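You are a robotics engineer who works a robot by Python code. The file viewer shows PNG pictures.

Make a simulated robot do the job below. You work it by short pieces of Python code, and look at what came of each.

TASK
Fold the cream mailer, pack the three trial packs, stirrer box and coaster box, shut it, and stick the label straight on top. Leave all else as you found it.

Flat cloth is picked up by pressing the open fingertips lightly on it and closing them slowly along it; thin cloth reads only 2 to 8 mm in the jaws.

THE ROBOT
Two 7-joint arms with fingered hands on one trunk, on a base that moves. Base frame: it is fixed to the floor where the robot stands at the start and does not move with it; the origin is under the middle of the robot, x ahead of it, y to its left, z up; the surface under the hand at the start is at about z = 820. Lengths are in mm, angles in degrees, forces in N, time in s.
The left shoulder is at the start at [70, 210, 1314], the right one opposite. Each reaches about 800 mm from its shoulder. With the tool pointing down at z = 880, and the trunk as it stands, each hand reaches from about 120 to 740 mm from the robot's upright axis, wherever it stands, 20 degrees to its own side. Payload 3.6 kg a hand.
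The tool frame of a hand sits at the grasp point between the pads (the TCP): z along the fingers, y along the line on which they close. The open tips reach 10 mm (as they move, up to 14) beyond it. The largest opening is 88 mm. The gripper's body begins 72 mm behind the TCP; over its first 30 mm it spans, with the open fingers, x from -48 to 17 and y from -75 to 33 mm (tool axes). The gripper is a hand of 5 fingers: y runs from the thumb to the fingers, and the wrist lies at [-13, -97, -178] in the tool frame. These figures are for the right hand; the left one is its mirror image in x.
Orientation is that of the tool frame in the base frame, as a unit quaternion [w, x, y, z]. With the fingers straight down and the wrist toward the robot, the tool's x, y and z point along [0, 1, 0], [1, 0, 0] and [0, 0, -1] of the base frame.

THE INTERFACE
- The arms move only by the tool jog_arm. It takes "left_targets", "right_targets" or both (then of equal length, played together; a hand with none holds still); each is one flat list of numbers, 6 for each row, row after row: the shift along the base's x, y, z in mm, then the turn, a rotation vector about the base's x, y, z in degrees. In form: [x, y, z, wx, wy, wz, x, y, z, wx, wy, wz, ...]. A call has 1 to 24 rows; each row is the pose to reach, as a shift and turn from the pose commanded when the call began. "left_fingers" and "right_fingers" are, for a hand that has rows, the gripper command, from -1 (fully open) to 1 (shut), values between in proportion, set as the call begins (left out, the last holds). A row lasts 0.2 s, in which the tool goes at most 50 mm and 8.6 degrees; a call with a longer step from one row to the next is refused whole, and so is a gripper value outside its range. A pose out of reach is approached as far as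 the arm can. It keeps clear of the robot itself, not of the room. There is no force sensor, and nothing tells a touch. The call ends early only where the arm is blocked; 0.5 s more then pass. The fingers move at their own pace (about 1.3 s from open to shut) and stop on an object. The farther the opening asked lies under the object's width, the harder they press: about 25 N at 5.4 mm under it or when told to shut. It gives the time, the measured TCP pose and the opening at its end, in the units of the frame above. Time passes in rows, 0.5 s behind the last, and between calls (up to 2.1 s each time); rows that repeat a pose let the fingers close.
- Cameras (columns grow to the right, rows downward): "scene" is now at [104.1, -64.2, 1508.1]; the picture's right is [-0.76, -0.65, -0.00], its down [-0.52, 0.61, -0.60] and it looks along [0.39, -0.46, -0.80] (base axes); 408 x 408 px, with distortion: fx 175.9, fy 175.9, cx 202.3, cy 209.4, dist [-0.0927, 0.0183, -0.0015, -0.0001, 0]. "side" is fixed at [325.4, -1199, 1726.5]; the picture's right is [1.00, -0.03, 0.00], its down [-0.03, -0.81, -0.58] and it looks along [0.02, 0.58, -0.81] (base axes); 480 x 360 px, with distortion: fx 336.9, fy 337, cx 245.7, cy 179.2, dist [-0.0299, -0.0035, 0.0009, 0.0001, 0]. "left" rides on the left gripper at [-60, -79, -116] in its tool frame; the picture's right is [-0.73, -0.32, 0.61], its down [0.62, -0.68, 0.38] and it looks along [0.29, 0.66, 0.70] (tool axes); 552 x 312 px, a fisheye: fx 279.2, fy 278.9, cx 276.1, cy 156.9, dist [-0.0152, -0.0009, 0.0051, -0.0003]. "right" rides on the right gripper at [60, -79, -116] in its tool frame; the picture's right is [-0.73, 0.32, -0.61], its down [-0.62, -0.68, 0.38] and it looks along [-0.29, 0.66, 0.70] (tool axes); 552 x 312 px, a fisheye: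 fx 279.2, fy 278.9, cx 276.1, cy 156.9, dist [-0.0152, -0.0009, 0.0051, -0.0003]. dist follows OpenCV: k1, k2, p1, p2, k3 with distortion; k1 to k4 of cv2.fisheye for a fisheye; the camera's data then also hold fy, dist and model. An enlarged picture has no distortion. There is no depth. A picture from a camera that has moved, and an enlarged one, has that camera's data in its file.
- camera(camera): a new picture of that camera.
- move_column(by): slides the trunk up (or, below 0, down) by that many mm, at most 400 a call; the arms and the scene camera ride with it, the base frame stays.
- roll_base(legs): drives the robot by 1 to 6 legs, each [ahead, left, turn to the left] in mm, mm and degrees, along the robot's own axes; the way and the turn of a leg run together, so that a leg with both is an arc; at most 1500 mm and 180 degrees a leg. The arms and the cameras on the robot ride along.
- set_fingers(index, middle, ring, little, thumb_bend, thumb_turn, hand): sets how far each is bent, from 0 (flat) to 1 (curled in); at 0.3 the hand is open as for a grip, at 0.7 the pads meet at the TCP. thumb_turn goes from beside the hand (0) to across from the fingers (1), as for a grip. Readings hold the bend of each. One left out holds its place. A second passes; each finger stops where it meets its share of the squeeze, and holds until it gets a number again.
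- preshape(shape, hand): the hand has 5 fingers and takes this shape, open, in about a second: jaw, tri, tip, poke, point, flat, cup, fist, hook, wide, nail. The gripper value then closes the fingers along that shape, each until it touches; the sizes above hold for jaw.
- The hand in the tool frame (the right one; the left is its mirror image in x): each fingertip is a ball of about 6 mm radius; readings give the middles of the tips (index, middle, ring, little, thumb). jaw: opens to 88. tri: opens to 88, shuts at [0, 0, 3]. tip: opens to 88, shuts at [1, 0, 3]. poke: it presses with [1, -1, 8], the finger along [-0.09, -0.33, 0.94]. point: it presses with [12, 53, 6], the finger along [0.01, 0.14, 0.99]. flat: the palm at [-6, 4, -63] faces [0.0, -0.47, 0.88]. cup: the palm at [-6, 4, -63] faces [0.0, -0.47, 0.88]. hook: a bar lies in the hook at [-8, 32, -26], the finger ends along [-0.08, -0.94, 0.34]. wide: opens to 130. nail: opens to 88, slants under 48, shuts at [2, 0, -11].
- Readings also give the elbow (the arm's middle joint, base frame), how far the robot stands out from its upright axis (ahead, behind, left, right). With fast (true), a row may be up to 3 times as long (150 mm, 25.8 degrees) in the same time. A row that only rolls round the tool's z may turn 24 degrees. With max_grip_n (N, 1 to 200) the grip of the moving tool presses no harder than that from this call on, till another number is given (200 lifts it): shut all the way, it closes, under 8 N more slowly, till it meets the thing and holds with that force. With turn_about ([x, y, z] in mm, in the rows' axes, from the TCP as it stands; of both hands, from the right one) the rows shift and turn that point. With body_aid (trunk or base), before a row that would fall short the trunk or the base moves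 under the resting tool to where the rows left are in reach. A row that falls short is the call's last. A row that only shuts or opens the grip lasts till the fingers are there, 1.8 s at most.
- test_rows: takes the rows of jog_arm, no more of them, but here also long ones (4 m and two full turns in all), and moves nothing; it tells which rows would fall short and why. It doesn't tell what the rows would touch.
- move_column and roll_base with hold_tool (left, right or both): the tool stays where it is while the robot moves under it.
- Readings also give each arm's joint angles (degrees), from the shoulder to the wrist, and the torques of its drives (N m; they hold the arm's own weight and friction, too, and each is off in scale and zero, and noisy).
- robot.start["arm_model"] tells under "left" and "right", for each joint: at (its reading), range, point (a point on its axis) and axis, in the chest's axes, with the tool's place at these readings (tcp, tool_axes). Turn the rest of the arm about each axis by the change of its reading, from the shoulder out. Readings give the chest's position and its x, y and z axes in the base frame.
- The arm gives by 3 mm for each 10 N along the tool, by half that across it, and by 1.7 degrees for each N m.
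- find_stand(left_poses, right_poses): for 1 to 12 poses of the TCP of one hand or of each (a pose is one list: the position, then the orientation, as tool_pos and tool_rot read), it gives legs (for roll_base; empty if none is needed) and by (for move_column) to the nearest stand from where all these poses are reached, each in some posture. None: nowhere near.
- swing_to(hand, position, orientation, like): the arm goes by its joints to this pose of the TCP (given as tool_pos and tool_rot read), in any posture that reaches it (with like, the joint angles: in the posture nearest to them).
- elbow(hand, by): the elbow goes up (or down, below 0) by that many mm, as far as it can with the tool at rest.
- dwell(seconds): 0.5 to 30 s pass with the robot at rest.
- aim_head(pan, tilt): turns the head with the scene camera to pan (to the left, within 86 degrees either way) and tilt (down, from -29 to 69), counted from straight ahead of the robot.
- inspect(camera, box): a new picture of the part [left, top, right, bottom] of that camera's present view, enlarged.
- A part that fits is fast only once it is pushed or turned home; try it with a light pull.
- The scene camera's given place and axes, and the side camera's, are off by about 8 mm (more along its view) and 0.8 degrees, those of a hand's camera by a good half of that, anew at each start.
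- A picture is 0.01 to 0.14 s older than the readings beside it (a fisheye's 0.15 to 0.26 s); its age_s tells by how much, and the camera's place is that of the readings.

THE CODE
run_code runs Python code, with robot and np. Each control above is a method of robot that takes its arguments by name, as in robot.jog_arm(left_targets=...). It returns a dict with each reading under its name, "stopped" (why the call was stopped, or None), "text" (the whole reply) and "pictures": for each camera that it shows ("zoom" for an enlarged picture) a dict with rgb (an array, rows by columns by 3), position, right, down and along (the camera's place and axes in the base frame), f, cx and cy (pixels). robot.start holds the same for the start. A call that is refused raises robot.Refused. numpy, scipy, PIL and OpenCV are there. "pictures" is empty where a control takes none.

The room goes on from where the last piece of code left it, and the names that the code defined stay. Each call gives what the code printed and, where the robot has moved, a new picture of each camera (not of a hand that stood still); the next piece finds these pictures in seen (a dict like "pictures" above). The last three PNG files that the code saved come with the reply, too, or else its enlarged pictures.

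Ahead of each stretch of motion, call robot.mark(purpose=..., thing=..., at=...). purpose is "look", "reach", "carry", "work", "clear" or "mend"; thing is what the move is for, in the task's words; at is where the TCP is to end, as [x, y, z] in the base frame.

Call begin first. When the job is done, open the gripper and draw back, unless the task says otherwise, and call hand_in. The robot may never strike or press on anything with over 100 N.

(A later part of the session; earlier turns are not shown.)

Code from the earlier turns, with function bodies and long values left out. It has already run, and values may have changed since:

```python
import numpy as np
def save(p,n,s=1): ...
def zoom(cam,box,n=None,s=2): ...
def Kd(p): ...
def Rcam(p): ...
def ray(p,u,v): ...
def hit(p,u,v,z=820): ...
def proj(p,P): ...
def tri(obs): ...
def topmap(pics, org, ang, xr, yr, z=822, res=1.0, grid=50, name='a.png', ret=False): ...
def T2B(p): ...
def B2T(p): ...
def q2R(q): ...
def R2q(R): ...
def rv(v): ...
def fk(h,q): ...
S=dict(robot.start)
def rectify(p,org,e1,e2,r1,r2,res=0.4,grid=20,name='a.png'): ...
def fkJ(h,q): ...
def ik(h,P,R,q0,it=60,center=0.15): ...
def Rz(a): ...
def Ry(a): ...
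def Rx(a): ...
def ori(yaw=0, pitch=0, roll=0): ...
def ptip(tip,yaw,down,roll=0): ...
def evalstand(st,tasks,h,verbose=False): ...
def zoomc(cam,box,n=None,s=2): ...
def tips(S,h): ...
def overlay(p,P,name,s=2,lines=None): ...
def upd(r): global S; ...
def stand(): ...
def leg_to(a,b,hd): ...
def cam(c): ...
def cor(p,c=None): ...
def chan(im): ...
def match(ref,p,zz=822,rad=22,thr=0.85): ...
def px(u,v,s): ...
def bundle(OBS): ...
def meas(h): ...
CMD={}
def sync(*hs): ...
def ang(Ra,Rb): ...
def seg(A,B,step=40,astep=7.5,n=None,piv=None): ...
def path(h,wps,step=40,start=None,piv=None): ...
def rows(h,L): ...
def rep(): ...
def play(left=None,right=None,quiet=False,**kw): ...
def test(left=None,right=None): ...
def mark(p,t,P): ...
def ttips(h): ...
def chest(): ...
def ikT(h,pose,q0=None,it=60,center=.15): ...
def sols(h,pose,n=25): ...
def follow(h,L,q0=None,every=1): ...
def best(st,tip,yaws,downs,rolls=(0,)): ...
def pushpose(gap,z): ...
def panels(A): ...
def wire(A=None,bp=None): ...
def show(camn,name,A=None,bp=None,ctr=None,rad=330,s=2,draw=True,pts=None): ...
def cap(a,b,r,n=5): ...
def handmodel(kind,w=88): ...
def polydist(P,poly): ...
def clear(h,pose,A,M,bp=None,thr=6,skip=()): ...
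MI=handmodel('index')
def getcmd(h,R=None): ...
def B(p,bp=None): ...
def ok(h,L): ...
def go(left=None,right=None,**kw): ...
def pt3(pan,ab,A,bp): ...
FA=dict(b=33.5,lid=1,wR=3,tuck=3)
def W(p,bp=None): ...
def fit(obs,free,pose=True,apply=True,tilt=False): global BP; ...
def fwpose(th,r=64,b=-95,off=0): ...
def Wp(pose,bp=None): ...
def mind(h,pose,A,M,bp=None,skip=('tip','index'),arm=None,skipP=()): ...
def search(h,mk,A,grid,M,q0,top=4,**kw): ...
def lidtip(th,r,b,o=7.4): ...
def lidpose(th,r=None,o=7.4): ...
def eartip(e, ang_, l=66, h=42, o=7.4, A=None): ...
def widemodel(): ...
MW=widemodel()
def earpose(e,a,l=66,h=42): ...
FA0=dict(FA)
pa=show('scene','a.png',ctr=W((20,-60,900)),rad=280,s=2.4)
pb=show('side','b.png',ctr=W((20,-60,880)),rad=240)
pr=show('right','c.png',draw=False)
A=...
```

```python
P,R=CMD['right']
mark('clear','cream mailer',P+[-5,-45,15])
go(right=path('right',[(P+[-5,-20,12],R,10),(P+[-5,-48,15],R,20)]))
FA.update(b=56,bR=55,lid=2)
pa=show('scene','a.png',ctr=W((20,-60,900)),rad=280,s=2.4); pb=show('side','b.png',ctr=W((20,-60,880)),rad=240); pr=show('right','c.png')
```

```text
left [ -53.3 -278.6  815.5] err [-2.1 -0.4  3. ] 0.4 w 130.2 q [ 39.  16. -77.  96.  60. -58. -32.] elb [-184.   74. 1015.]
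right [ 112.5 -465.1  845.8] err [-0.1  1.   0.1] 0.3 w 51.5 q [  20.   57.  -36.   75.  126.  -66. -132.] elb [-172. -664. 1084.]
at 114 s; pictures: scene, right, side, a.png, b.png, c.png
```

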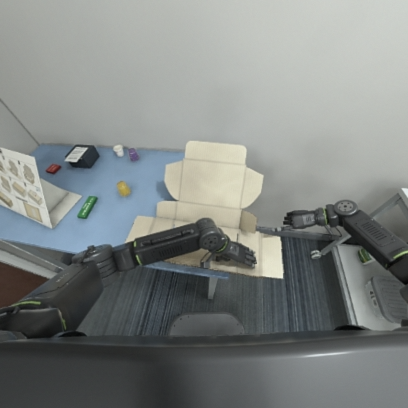

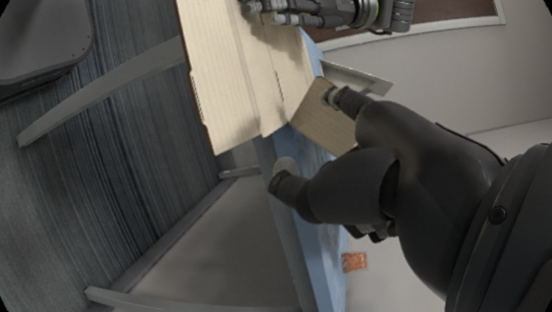

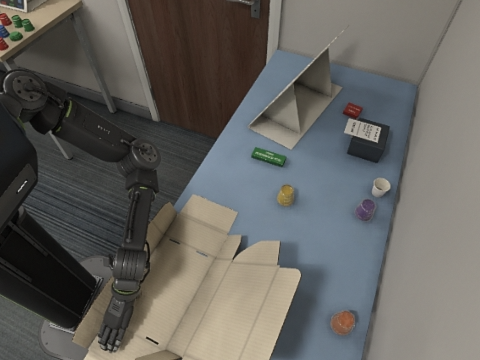

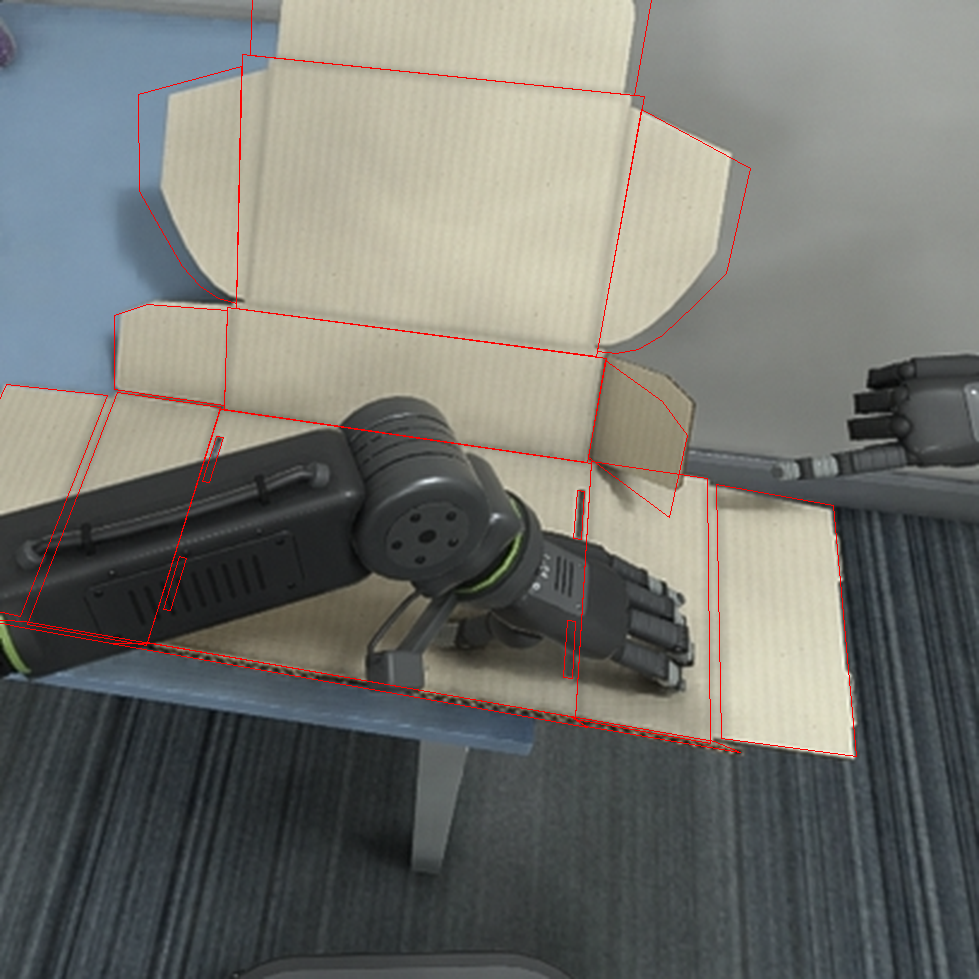

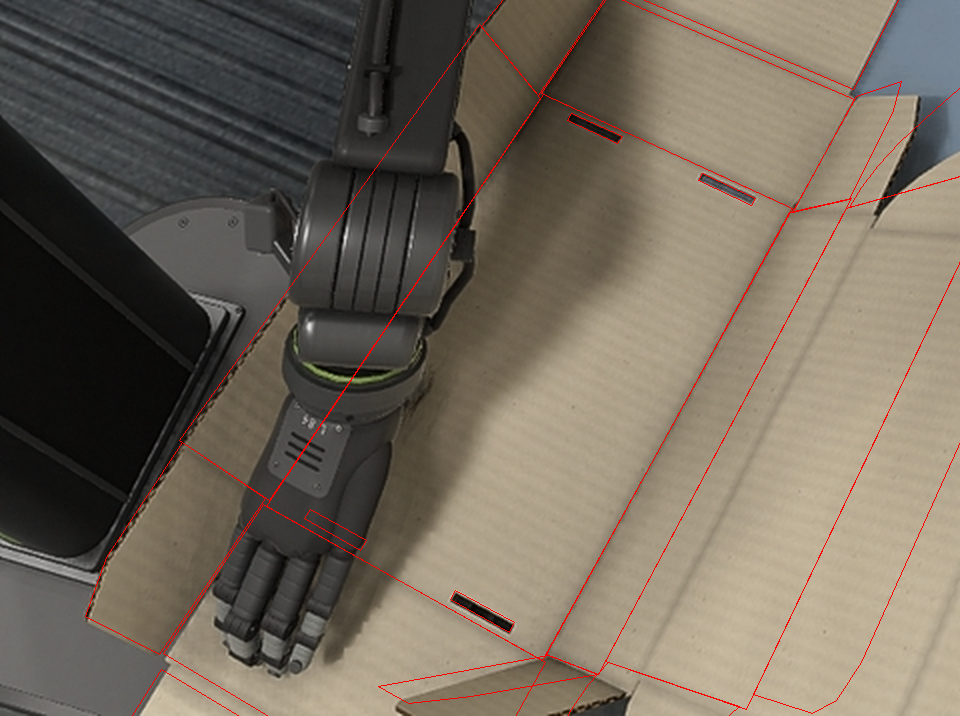

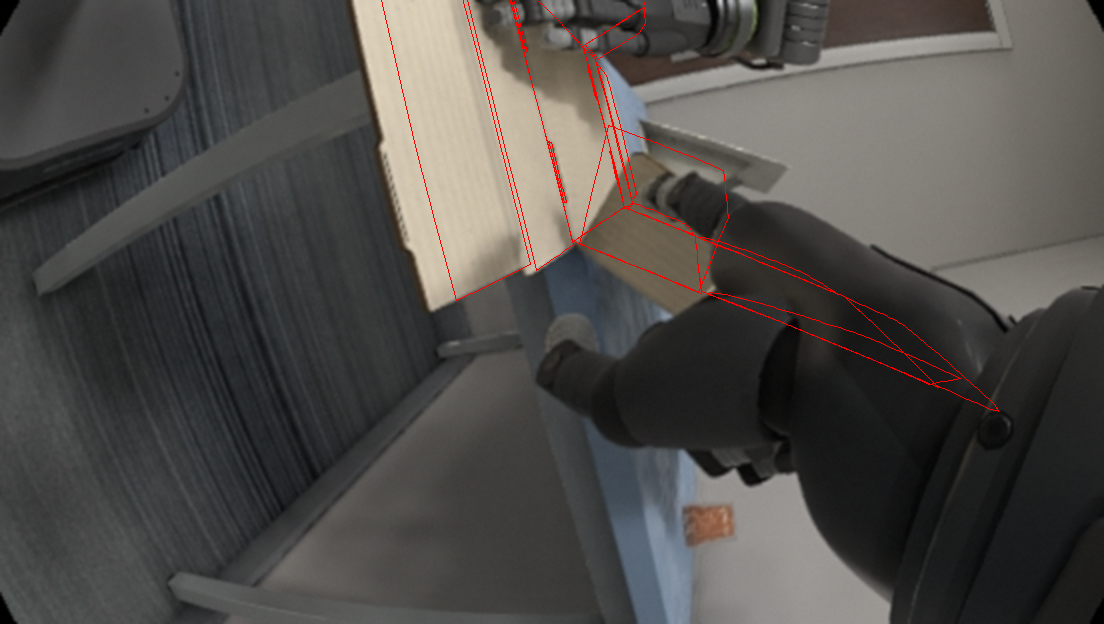

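```python
FA.update(b=42,bR=52,lid=-1)
def sidetip(u,al,psi,r,a=0,o=7.4,panel='i'):
    m='L' if u>0 else 'R'; panels(dict(FA,**{'s'+m:al,'i'+m:psi})); R,t=panels.T[panel+m]
    return R@np.array([a,u*((217 if panel=='i' else 132.5)+r),821.7-o])+t
def ipose(psi,r=57):
    f=lambda v:float(np.interp(psi,[0,60,130],v))
    return Wp(ptip(sidetip(-1,0,psi,r,-35),f([66,72,80]),f([12,16,28]),0))
pre=[Wp(ptip((20,-322,850),80,16,-15))+(40,),Wp(ptip((-25,-318,800),68,13,0))+(30,),ipose(-20)+(20,)]
Rr=path('right',pre); print([round(mind('right',p,FA,MI,skip=())) for p in Rr])
for a in (0,40,80,110,128): print(a,clear('right',ipose(a),dict(FA,iR=a),MI))
mark('reach','cream mailer',Rr[-1][0])
F=path('right',[ipose(a)+(15,) for a in range(-10,91,10)],start=Rr[-1]); print(ok('right',Rr+F))
go(right=Rr,quiet=True)
mark('work','cream mailer',ipose(125)[0])
go(right=F)
FA['iR']=88
print(S['right_fingertips'][0],B(ttips('right')[0]),B(ttips('left')).round(1))
pa=show('scene','a.png',ctr=W((0,-160,870)),rad=190,s=2.4); pl=show('left','b.png'); pr=show('right','c.png')
```

```text
[21, 36, 30, 33, 24, 18, 19, 25, 17, 14, 13]
0 ['tip-iR -0', 'index-iR -6']
40 ['tip-iR 0', 'index-iR 3']
80 ['tip-iR -0']
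110 ['tip-iR -0']
128 ['tip-iR -0']
True
left [ -54.2 -279.7  816. ] err [-3.  -1.5  3.5] 0.3 w 130.1 q [ 39.  17. -77.  96.  61. -58. -33.] elb [-185.   73. 1015.]
right [ -49.4 -456.5  839.6] err [ 0.6  0.  -0.4] 0.1 w 47.4 q [-33.  77. -12. 114. 131. -26. -94.] elb [-265. -730. 1165.]
[10.4, 77.1, -16.8] [ -35.91142353 -225.77130182  876.79152676] [[ -58.5 -188.6  828.3]
 [ -44.6 -190.4  828.2]
 [ -30.5 -189.5  830.6]
 [ -15.6 -185.1  848.2]
 [ -52.1  -47.8  828.4]]
at 121 s; pictures: scene, right, side, a.png, b.png, c.png
```

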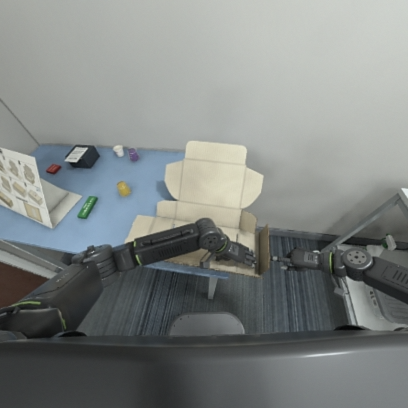

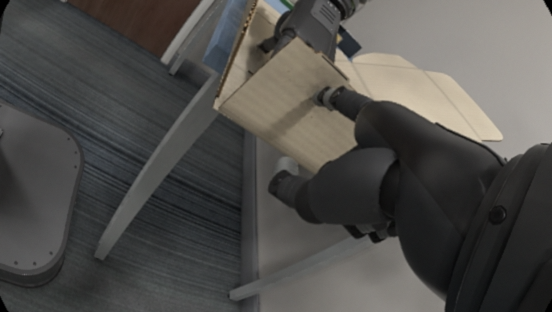

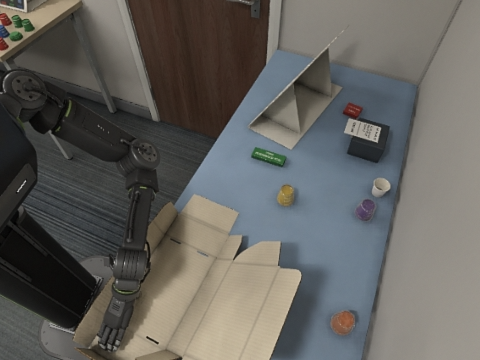

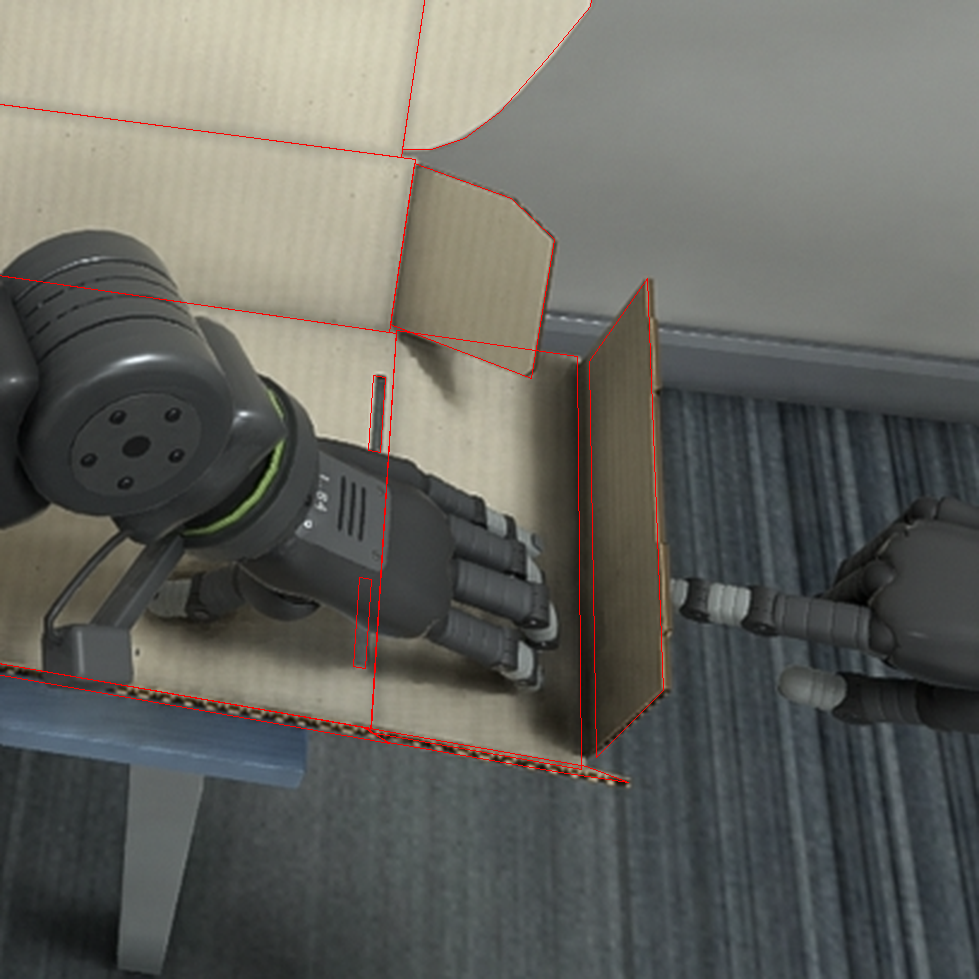

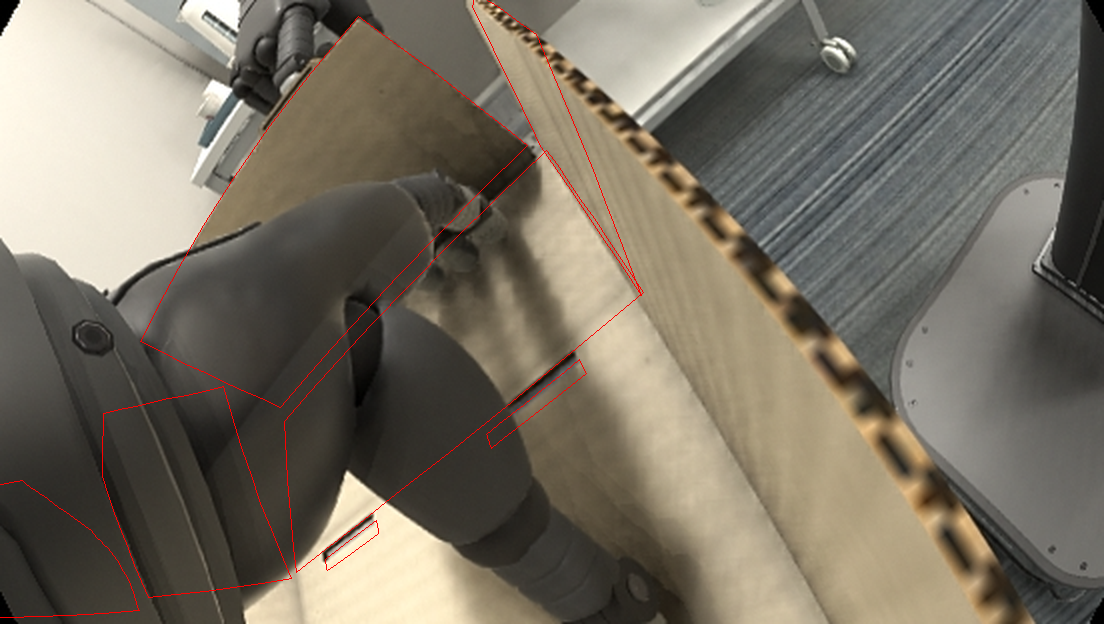

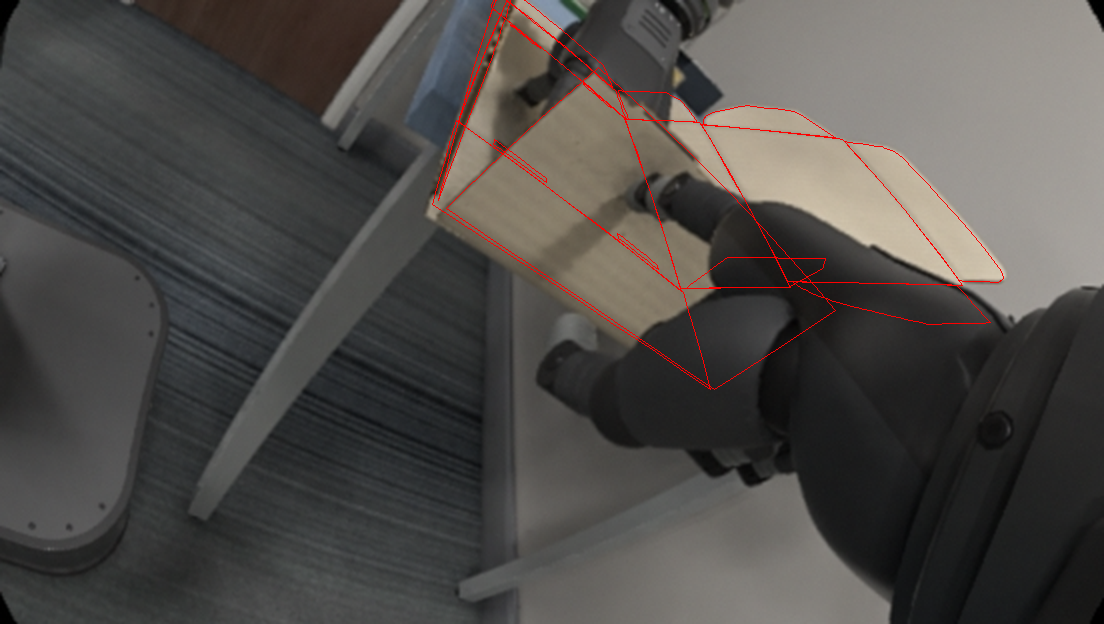

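```python
go(right=path('right',[ipose(a,55)+(12,) for a in (102,114,126)]))
FA['iR']=122
pa=show('scene','a.png',ctr=W((0,-160,870)),rad=190,s=2.0)
mark('clear','cream mailer',ipose(20)[0])
go(right=path('right',[ipose(a,55)+(20,) for a in (108,88,68,48,28)]))
FA['iR']=55
print(B(ttips('right')[0]))
pa=show('scene','b.png',ctr=W((0,-160,870)),rad=190,s=2.4); pr=show('right','c.png')
```

```text
left [ -53.2 -276.8  814.9] err [-1.9  1.4  2.4] 0.6 w 129.3 q [ 39.  17. -77.  97.  61. -57. -33.] elb [-184.   78. 1016.]
right [ -43.5 -426.6  842.4] err [ 1.2 -0.6  1.3] 0.6 w 52.7 q [-10.  77. -33. 118. 106. -27. -68.] elb [-237. -725. 1156.]
left [ -54.  -278.8  813.9] err [-2.8 -0.6  1.4] 0.2 w 129.7 q [ 39.  16. -77.  96.  60. -58. -33.] elb [-182.   73. 1012.]
right [ -57.3 -495.3  792.7] err [0.  0.1 2.1] 0.1 w 51.6 q [ -38.   61.   -5.   99.  141.  -38. -114.] elb [-321. -710. 1110.]
[ -34.78122802 -270.35950181  843.72591769]
at 125 s; pictures: scene, right, side, a.png, b.png, c.png
```

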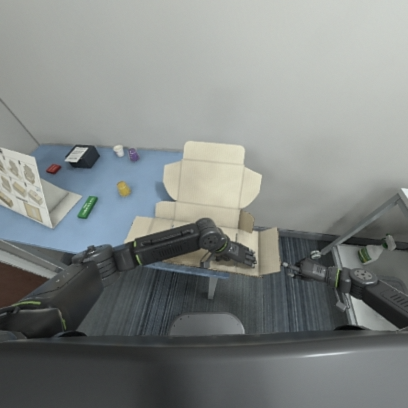

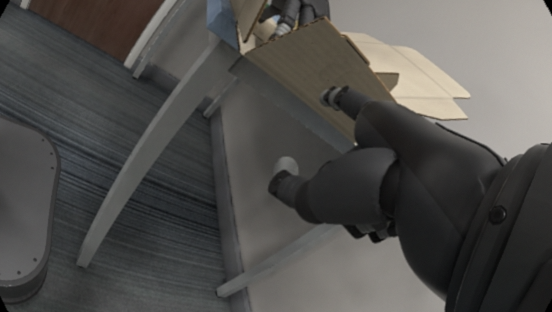

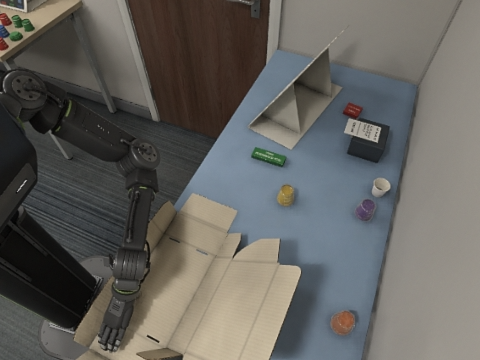

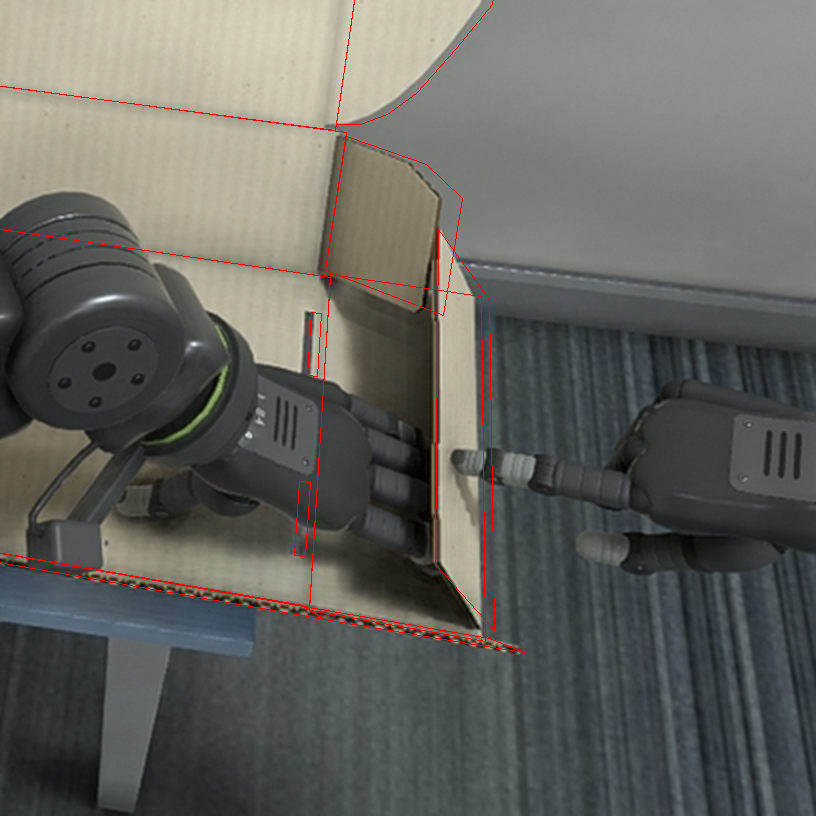

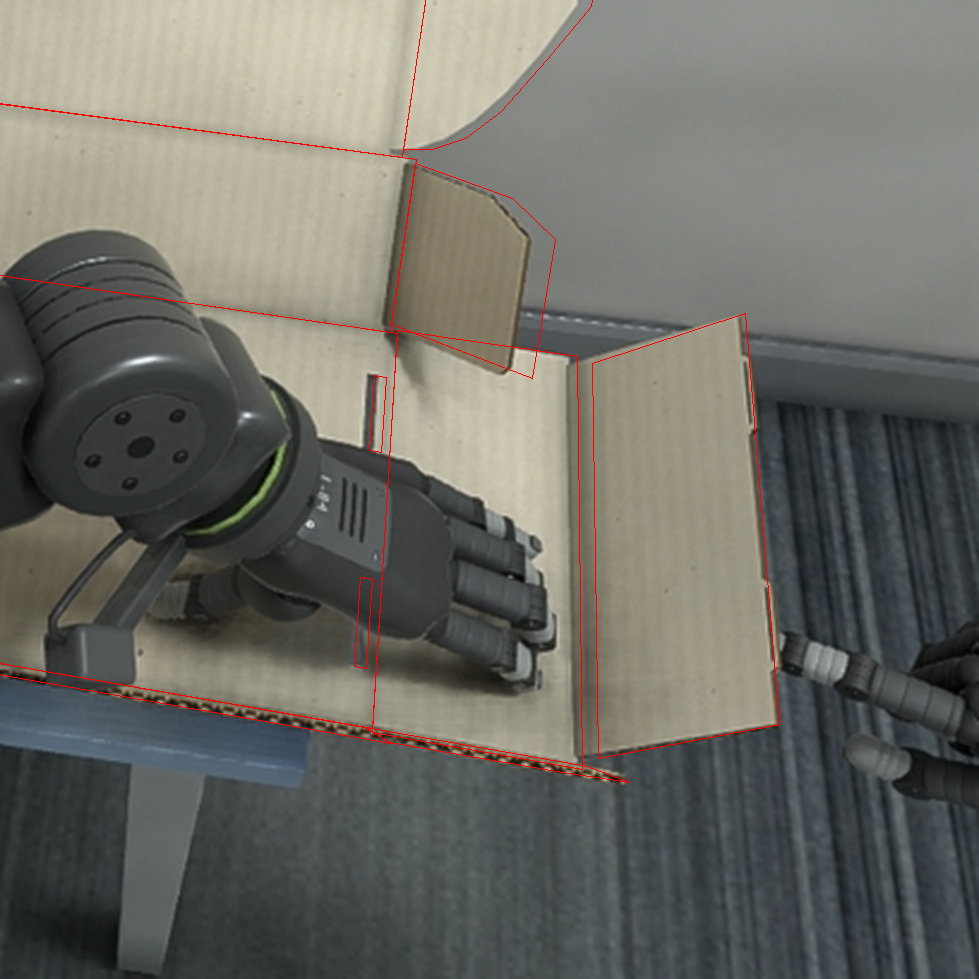

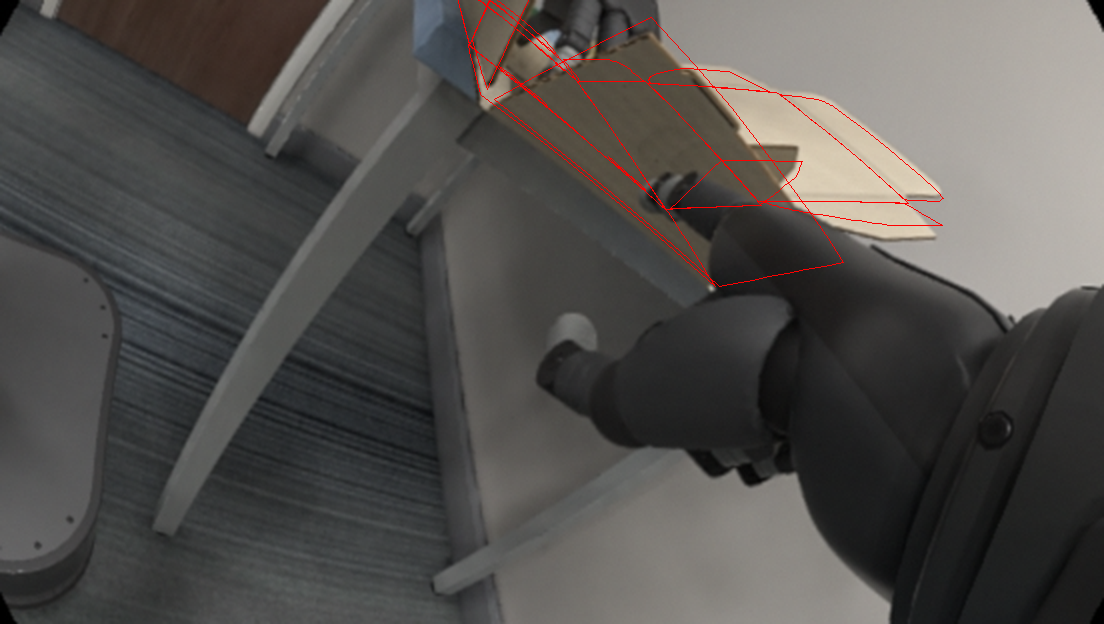

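```python
FA.update(iR=53,bR=59)
fit([(pa,2.4,[('base',46,-126.5,371,413),('iR',81,-293.5,740,316),('iR',-81,-293.5,778,725),('fR',-147,-212,626,782),('bR',147,-212,529,238),('bR',92,-212,511,368),('b',164.5,-129.5,404,160),('sR',88,-211,569,356)])],['iR','bR'])
def earpose(e,a,l=60,h=38):
    A=dict(FA); w=e[0]; A[w]=FA[w]+float(np.interp(a,[0,20,70,100,135],[0,7,3,-3,-10]))
    t=eartip(e,a,l,h,A=A); f=lambda v:float(np.interp(a,[0,30,60,90,140],v))
    if e=='fR': return Wp(ptip(t,f([42,46,52,60,76]),f([24,26,28,30,32]),f([50,52,54,55,55])))
H4=(np.array([5,45,811.]),ori(-85))
for a in (-25,0,30,60,90,115,132): 
    A=dict(FA,fR=max(a,0)); print(a,clear('right',earpose('fR',a),A,MI),clear('left',Wp(H4),A,MW,skip=('ftips','ttip','thumb')))
P,R=CMD['left']
L=path('left',[(P+[0,0,8],R,8),(P+[5,25,22],R,25),Wp((H4[0]+[0,-30,26],H4[1]))+(40,),Wp((H4[0]+[0,0,10],H4[1]))+(25,),Wp(H4)+(5,)])
print([round(mind('left',p,FA,MW,skip=('ftips','ttip'),skipP=('base','sL','iL','sR'))) for p in L])
Rr=path('right',[Wp(ptip((-60,-292,848),62,16,12))+(25,),Wp(ptip((-140,-255,858),48,22,38))+(35,),earpose('fR',-25)+(25,)])
print([round(mind('right',p,FA,MI,skip=())) for p in Rr])
F=path('right',[earpose('fR',a)+(15,) for a in range(-10,133,10)],start=Rr[-1]); print(ok('right',Rr+F),ok('left',L)); follow('right',Rr+F,every=4)
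```

```text
BP [  -0.5 -159.1   -0.8] {'iR': 52.8, 'bR': 57.5} res [-0.  0.  0. -1.  0. -0. -0. -0.  1.  0. -1.  3.  1.  0. -0. -0.]
-25 [] ['fing-base 5']
0 ['tip-fR 0', 'index-fR 5'] ['fing-base 5']
30 ['tip-fR -3', 'index-fR 4'] ['fing-base 5']
60 ['palm-iR -8', 'tip-fR -1', 'fist-iR -6'] ['fing-base 5']
90 ['palm-iR 6', 'tip-fR -0'] ['fing-base 5']
115 ['tip-fR -2', 'index-fR 5', 'thumb-f 6', 'thumb-fR 6'] ['fing-base 5']
132 ['tip-fR -5', 'index-fR 1', 'thumb-f 1', 'thumb-fR 1'] ['fing-base 5']
[16, 23, 30, 31, 32, 32, 33, 25, 17, 12, 7]
[31, 39, 30, 23, 25, 36, 50, 37, 28, 26, 25]
True True
0 [ -80. -502.  794.] [-42.  43.  13. 101. 116. -51. -93.] 0.0 24 elb [-384. -666. 1064.] wr [-129. -653.  921.]
4 [-171. -468.  814.] [-53.  18.  27. 116.  96. -61. -63.] 0.1 13 elb [-490. -576. 1052.] wr [-224. -619.  938.]
8 [-215. -395.  823.] [-60.   4.  22. 126.  84. -58. -43.] 0.1 6 elb [-537. -508. 1067.] wr [-276. -548.  942.]
12 [-200. -356.  828.] [-59.   7.  13. 128.  77. -49. -29.] 0.1 7 elb [-532. -518. 1064.] wr [-265. -510.  943.]
16 [-156. -359.  844.] [-51.  17.  12. 129.  73. -51. -13.] 0.1 15 elb [-486. -563. 1039.] wr [-208. -516.  962.]
20 [-127. -342.  858.] [-41.  38.   1. 129.  72. -45.   4.] 0.0 15 elb [-400. -642. 1044.] wr [-151. -502.  980.]
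24 [-123. -317.  868.] [-20.  60. -25. 128.  75. -35.  15.] 0.0 16 elb [-285. -694. 1082.] wr [-112. -475.  995.]
26 [-129. -305.  868.] [ -9.  62. -36. 127.  78. -37.  13.] 0.0 17 elb [-254. -692. 1084.] wr [-100. -459.  996.]
at 125 s; pictures: scene, side
```

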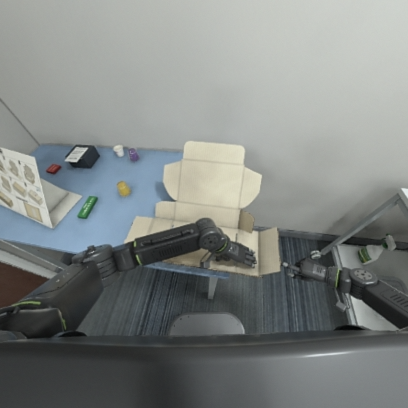

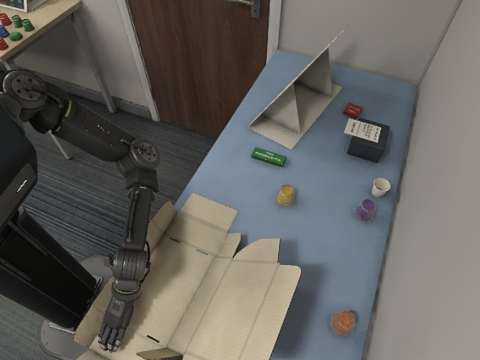

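```python
for a in (30,45,60,75,90,110,130):
    A=dict(FA,fR=a); A['f']=FA['f']+float(np.interp(a,[0,20,70,100,135],[0,7,3,-3,-10])); t=eartip('fR',a,60,38,A=A)
    print(a,search('right',lambda y,d,r:Wp(ptip(t,y,d,r)),A,[(35,50,65,80),(28,40,50),(0,25,50)],MI,[-20,50,-20,125,70,-40,0],top=4))
```

```text
30 [(14.3, (50, 28, 50), 16, 14), (9.8, (35, 28, 50), 34, 10), (7.7, (35, 28, 25), 21, 8), (6.6, (50, 40, 50), 12, 7)]
45 [(9.4, (35, 28, 50), 21, 9), (7.4, (35, 28, 25), 9, 7), (2.9, (50, 50, 50), 10, 3), (2.2, (35, 40, 50), 23, 2)]
60 [(9.0, (35, 28, 50), 16, 9), (np.float64(3.9), (50, 40, 50), 4, 7), (np.float64(3.8), (65, 50, 50), 4, 9), (3.4, (50, 50, 50), 16, 3)]
75 [(13.7, (80, 50, 0), 15, 14), (9.4, (65, 50, 50), 15, 9), (8.4, (35, 28, 50), 14, 8), (7.4, (65, 50, 0), 11, 7)]
90 [(15.8, (80, 50, 50), 19, 16), (14.9, (80, 50, 25), 18, 15), (np.float64(14.0), (80, 40, 0), 14, 16), (13.3, (80, 50, 0), 30, 13)]
110 [(18.1, (80, 40, 50), 27, 18), (np.float64(16.8), (80, 28, 0), 17, 20), (16.8, (80, 40, 25), 26, 17), (np.float64(15.7), (80, 28, 25), 16, 23)]
130 [(18.5, (80, 28, 0), 25, 19), (np.float64(17.5), (80, 28, 25), 17, 21), (15.0, (80, 40, 25), 22, 15), (13.1, (80, 40, 0), 38, 13)]
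at 125 s; pictures: none, as the robot has not moved
```

```python
def earpose(e,a,l=60,h=38):
    A=dict(FA); w=e[0]; A[w]=FA[w]+float(np.interp(a,[0,20,70,100,135],[0,7,3,-3,-10]))
    t=eartip(e,a,l,h,A=A); f=lambda v:float(np.interp(a,[0,30,60,75,90,110,130],v))
    return Wp(ptip(t,f([42,40,36,38,48,64,76]),f([24,27,28,30,34,34,32]),f([50,50,50,50,45,32,18])))
for a in (0,30,45,60,75,90,100,115,130): 
    A=dict(FA,fR=max(a,0)); A['f']=FA['f']+float(np.interp(a,[0,20,70,100,135],[0,7,3,-3,-10])); print(a,clear('right',earpose('fR',a),A,MI))
Rr=path('right',[Wp(ptip((-60,-292,848),62,16,12))+(25,),Wp(ptip((-140,-255,858),48,22,38))+(35,),earpose('fR',-25)+(25,)])
F=path('right',[earpose('fR',a)+(15,) for a in range(-10,131,10)],start=Rr[-1]); assert ok('right',Rr+F)
mark('reach','cream mailer',Rr[-1][0]); go(L,Rr); print(B(ttips('left')).round(1))
mark('work','cream mailer',F[-1][0]); go(right=F)
A=dict(FA,fR=128,f=61)
print(S['right_fingertips'][0],B(ttips('right')[0]))
pa=show('scene','a.png',A=A,ctr=W((-30,-120,870)),rad=190,s=2.4); pb=show('side','b.png',A=A,ctr=W((-30,-100,870)),rad=180); pl=show('left','c.png',A=A)
```

```text
0 ['tip-fR 0', 'index-fR 5']
30 ['tip-fR -0']
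45 ['tip-fR 0']
60 ['tip-fR -0']
75 ['tip-fR -0']
90 ['tip-fR -0', 'index-fR 6']
100 ['tip-fR -0']
115 ['tip-fR -0']
130 ['tip-fR 0']
left [   3.3 -113.5  815.4] err [-1.9  0.7  4.4] 0.7 w 129.9 q [ 40.  36. -68.  94.  80. -57. -53.] elb [-217.  168. 1050.]
right [-213.4 -349.2  822.4] err [-0.2  0.2 -0.5] 0.4 w 51.6 q [-63.  19.   5. 128.  81. -34. -29.] elb [-522. -573. 1086.]
[[  3.9 -23.8 828.3]
 [ 18.4 -25.5 828.4]
 [ 31.8 -22.3 830.6]
 [ 46.3 -16.5 848.2]
 [ -2.7 117.  827.7]]
left [   1.9 -114.3  815.6] err [-3.3 -0.1  4.6] 1.0 w 129.8 q [ 40.  36. -68.  94.  80. -56. -54.] elb [-217.  167. 1052.]
right [ -92.6 -330.5  851. ] err [ 0.2 -1.5  0.1] 0.3 w 55.8 q [-20.  38. -10. 128.  62. -65. -26.] elb [-322. -627. 1007.]
[10.5, 84.6, -25.1] [-58.17987112 -96.15187384 883.46374417]
at 134 s; pictures: scene, right, left, side, a.png, b.png, c.png
```

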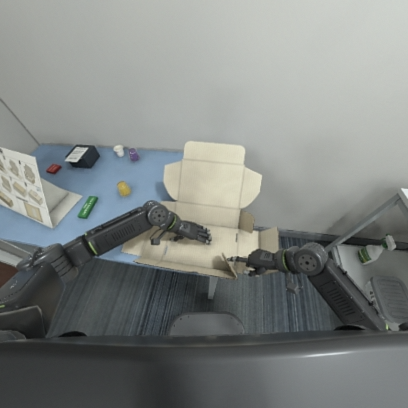

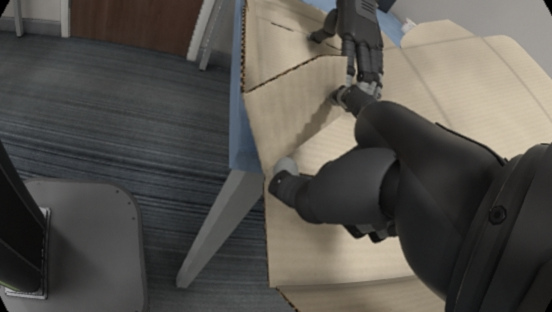

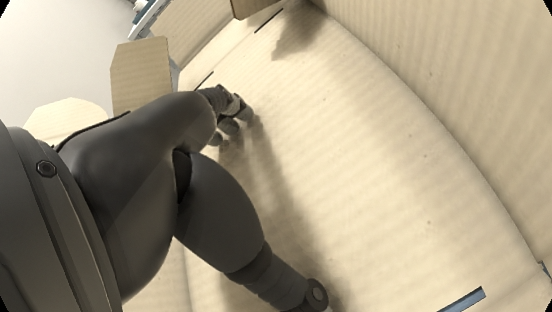

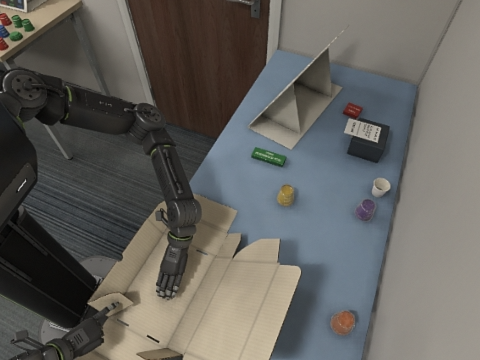

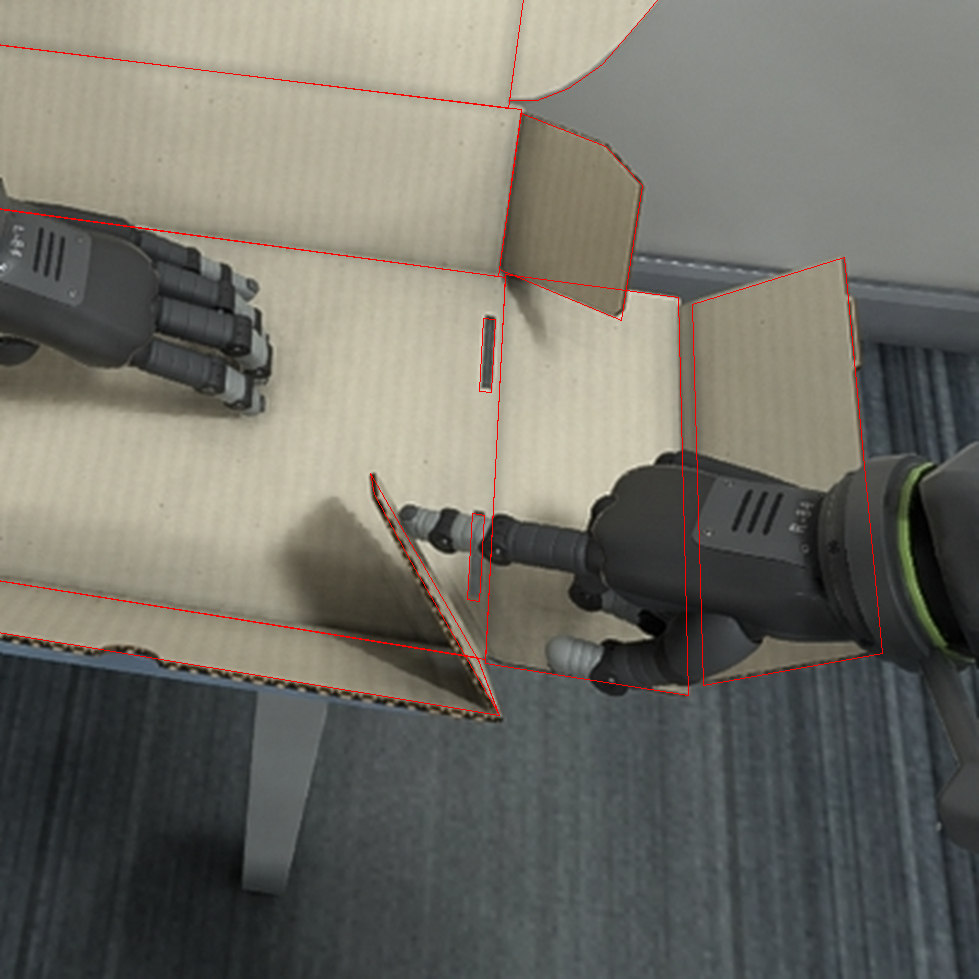

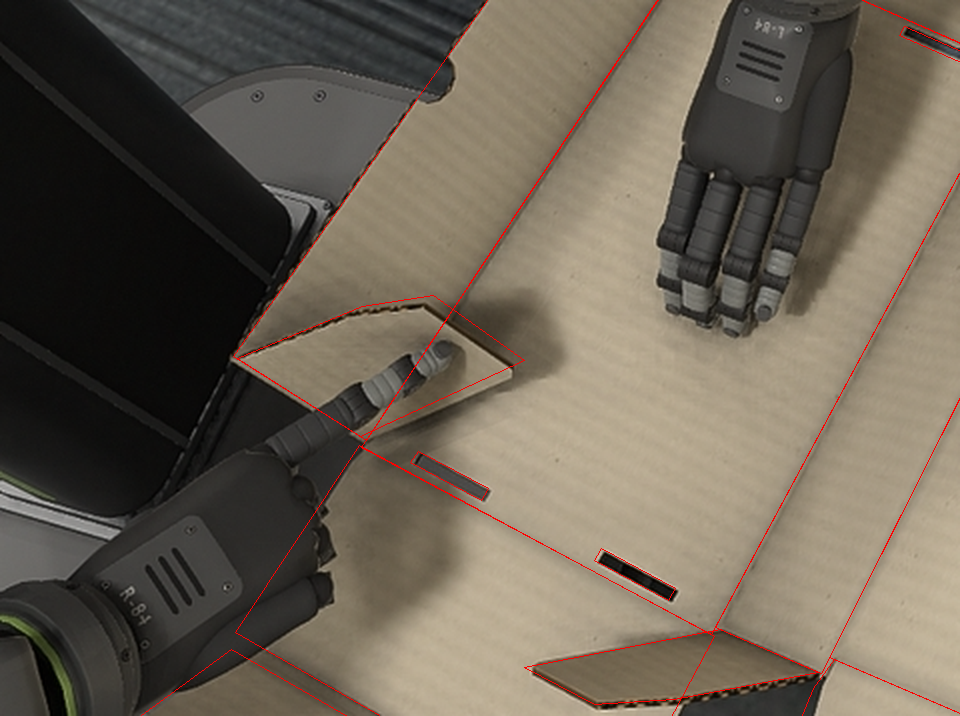

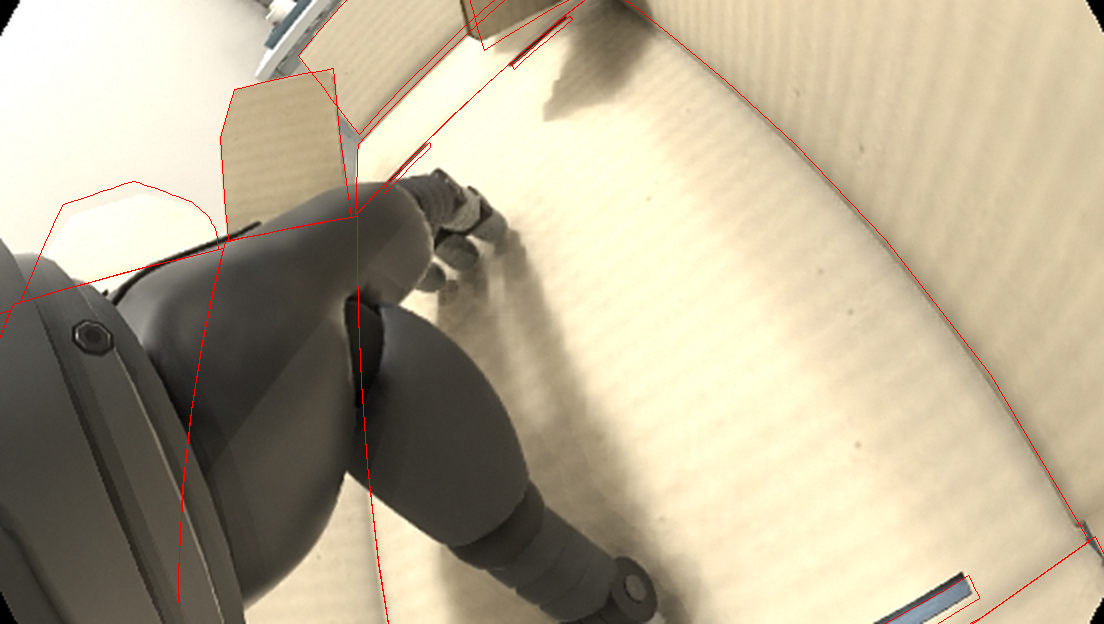

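```python
upd(robot.dwell(seconds=6))
mark('clear','cream mailer',earpose('fR',25)[0])
go(right=path('right',[earpose('fR',a)+(22,) for a in (112,94,76,58,40,22)]))
FA.update(fR=63,f=66)
pa=show('scene','a.png',ctr=W((-30,-120,870)),rad=190,s=2.4); pb=show('side','b.png',ctr=W((-30,-100,870)),rad=180)
```

```text
left [   1.6 -114.5  815.7] err [-3.5 -0.2  4.7] 0.8 w 129.9 q [ 40.  36. -68.  94.  80. -57. -54.] elb [-216.  167. 1048.]
right [-163.9 -354.5  839.6] err [ 0.5  1.3 -0.9] 0.2 w 52.5 q [-56.  22.   7. 131.  69. -38.  -8.] elb [-492. -586. 1060.]
at 144 s; pictures: scene, right, side, a.png, b.png
```

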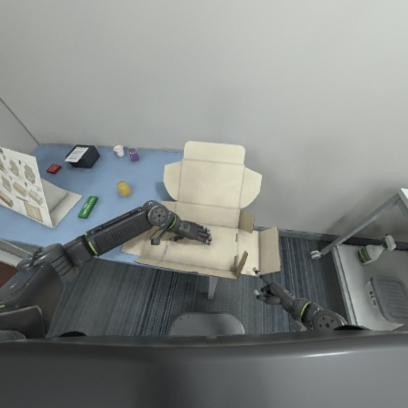

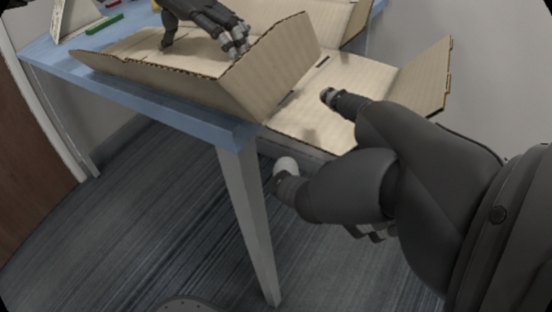

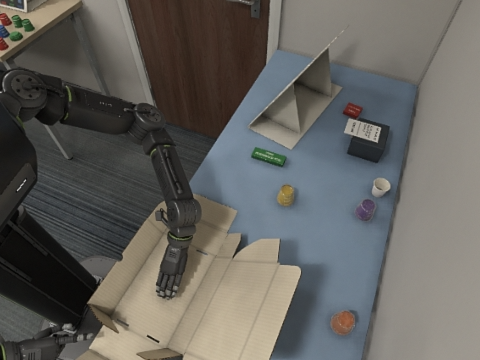

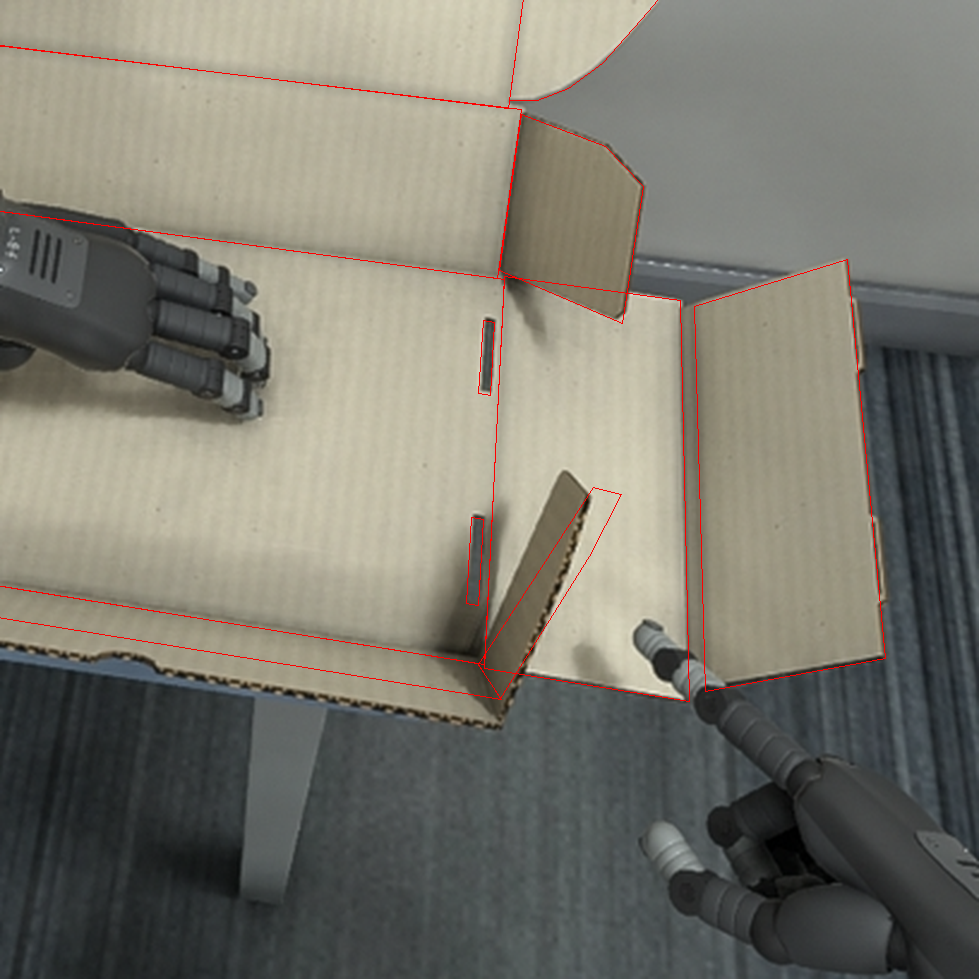

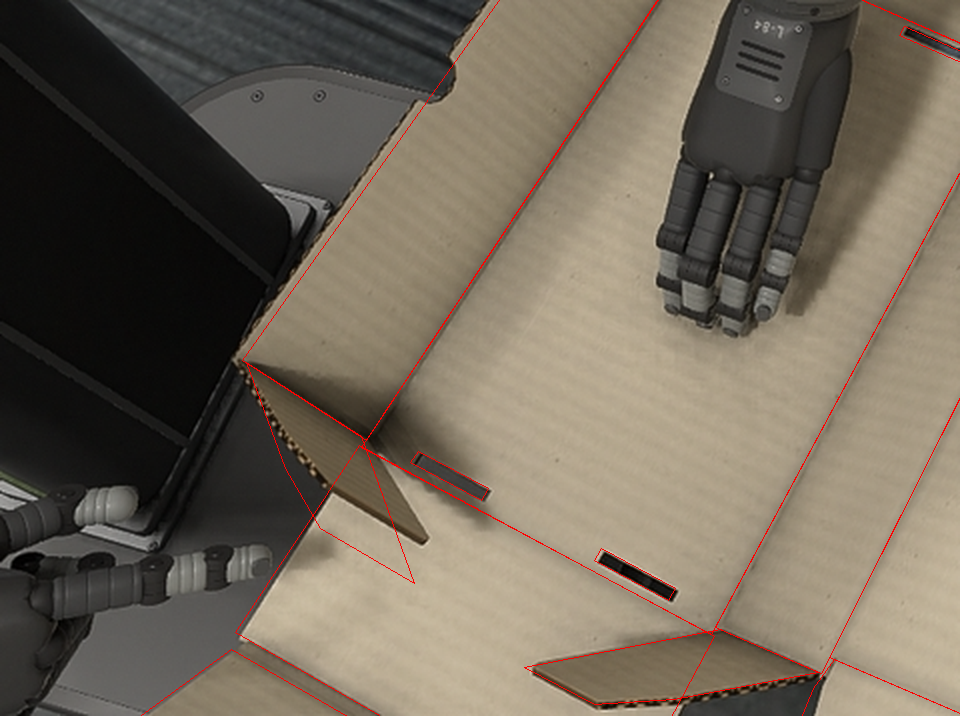

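```python
fit([(pa,2.4,[('base',46,-126.5,487,356),('base',-46,-126.5,476,560),('iR',81,-293.5,846,260),('iR',-81,-293.5,885,657),('fR',-147,-212,588,496),('fR',-92,-212,566,472),('bR',147,-212,644,186),('bR',92,-212,624,314),('f',-164.5,-129.5,500,724),('b',164.5,-129.5,521,111)]),
(pb,2,[('base',46,-126.5,637,575),('base',-46,-126.5,452,476),('fR',-147,-212,329,485),('fR',-92,-212,425,541),('f',-164.5,-129.5,238,358),('bR',147,-212,596,706),('bR',92,-212,532,668)])],['iR','bR','fR','f','b'])
def spose(al,r=62,a=-5):
    f=lambda v:float(np.interp(al,[0,50,110],v))
    return Wp(ptip(sidetip(-1,al,53,r,a,panel='s'),f([66,72,80]),f([0,8,16]),0))
for a in (-25,0,30,60,90,105,115): 
    A=dict(FA,sR=max(a,0)); print(a,clear('right',spose(a),A,MI),clear('left',Wp(H4),A,MW,skip=('ftips','ttip','thumb'),thr=4))
# where the ears meet the rising side
for e in ('fR','bR'):
    p=panels(FA)[e]; print(e,[(round(float(x[0])),round(float(np.degrees(np.arctan2(x[2]-821.7,-132.5-x[1]))))) for x in p[1:4]])
print(panels(dict(FA,sR=100))['iR'].round())
```

```text
BP [   0.  -159.    -0.8] {'iR': 52.8, 'bR': 57.4, 'fR': 72.8, 'f': 59.7, 'b': 41.8} res [ 0. -0. -0. -1.  0. -1.  0.  0.  0. -1. -0. -0. -0. -1. -0.  1. -1.  0.
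  0. -1. -1. -0. -1. -0. -1. -0.  1.  2. -3. -1.  0. -0. -2.  0.]
-25 [] []
0 ['tip-sR -0', 'index-sR -1', 'index-iR 2'] []
30 ['tip-sR 0', 'index-sR 3'] []
60 ['tip-sR 0'] []
90 ['tip-sR -0'] []
105 ['tip-sR -0'] []
115 ['tip-sR -0'] []
fR [(-20, 63), (-49, 77), (-75, 81)]
bR [(43, 53), (85, 66), (108, 72)]
[[ -84. -115.  904.]
 [  84. -115.  904.]
 [  81.  -47.  939.]
 [ -81.  -47.  939.]]
at 144 s; pictures: none, as the robot has not moved
```

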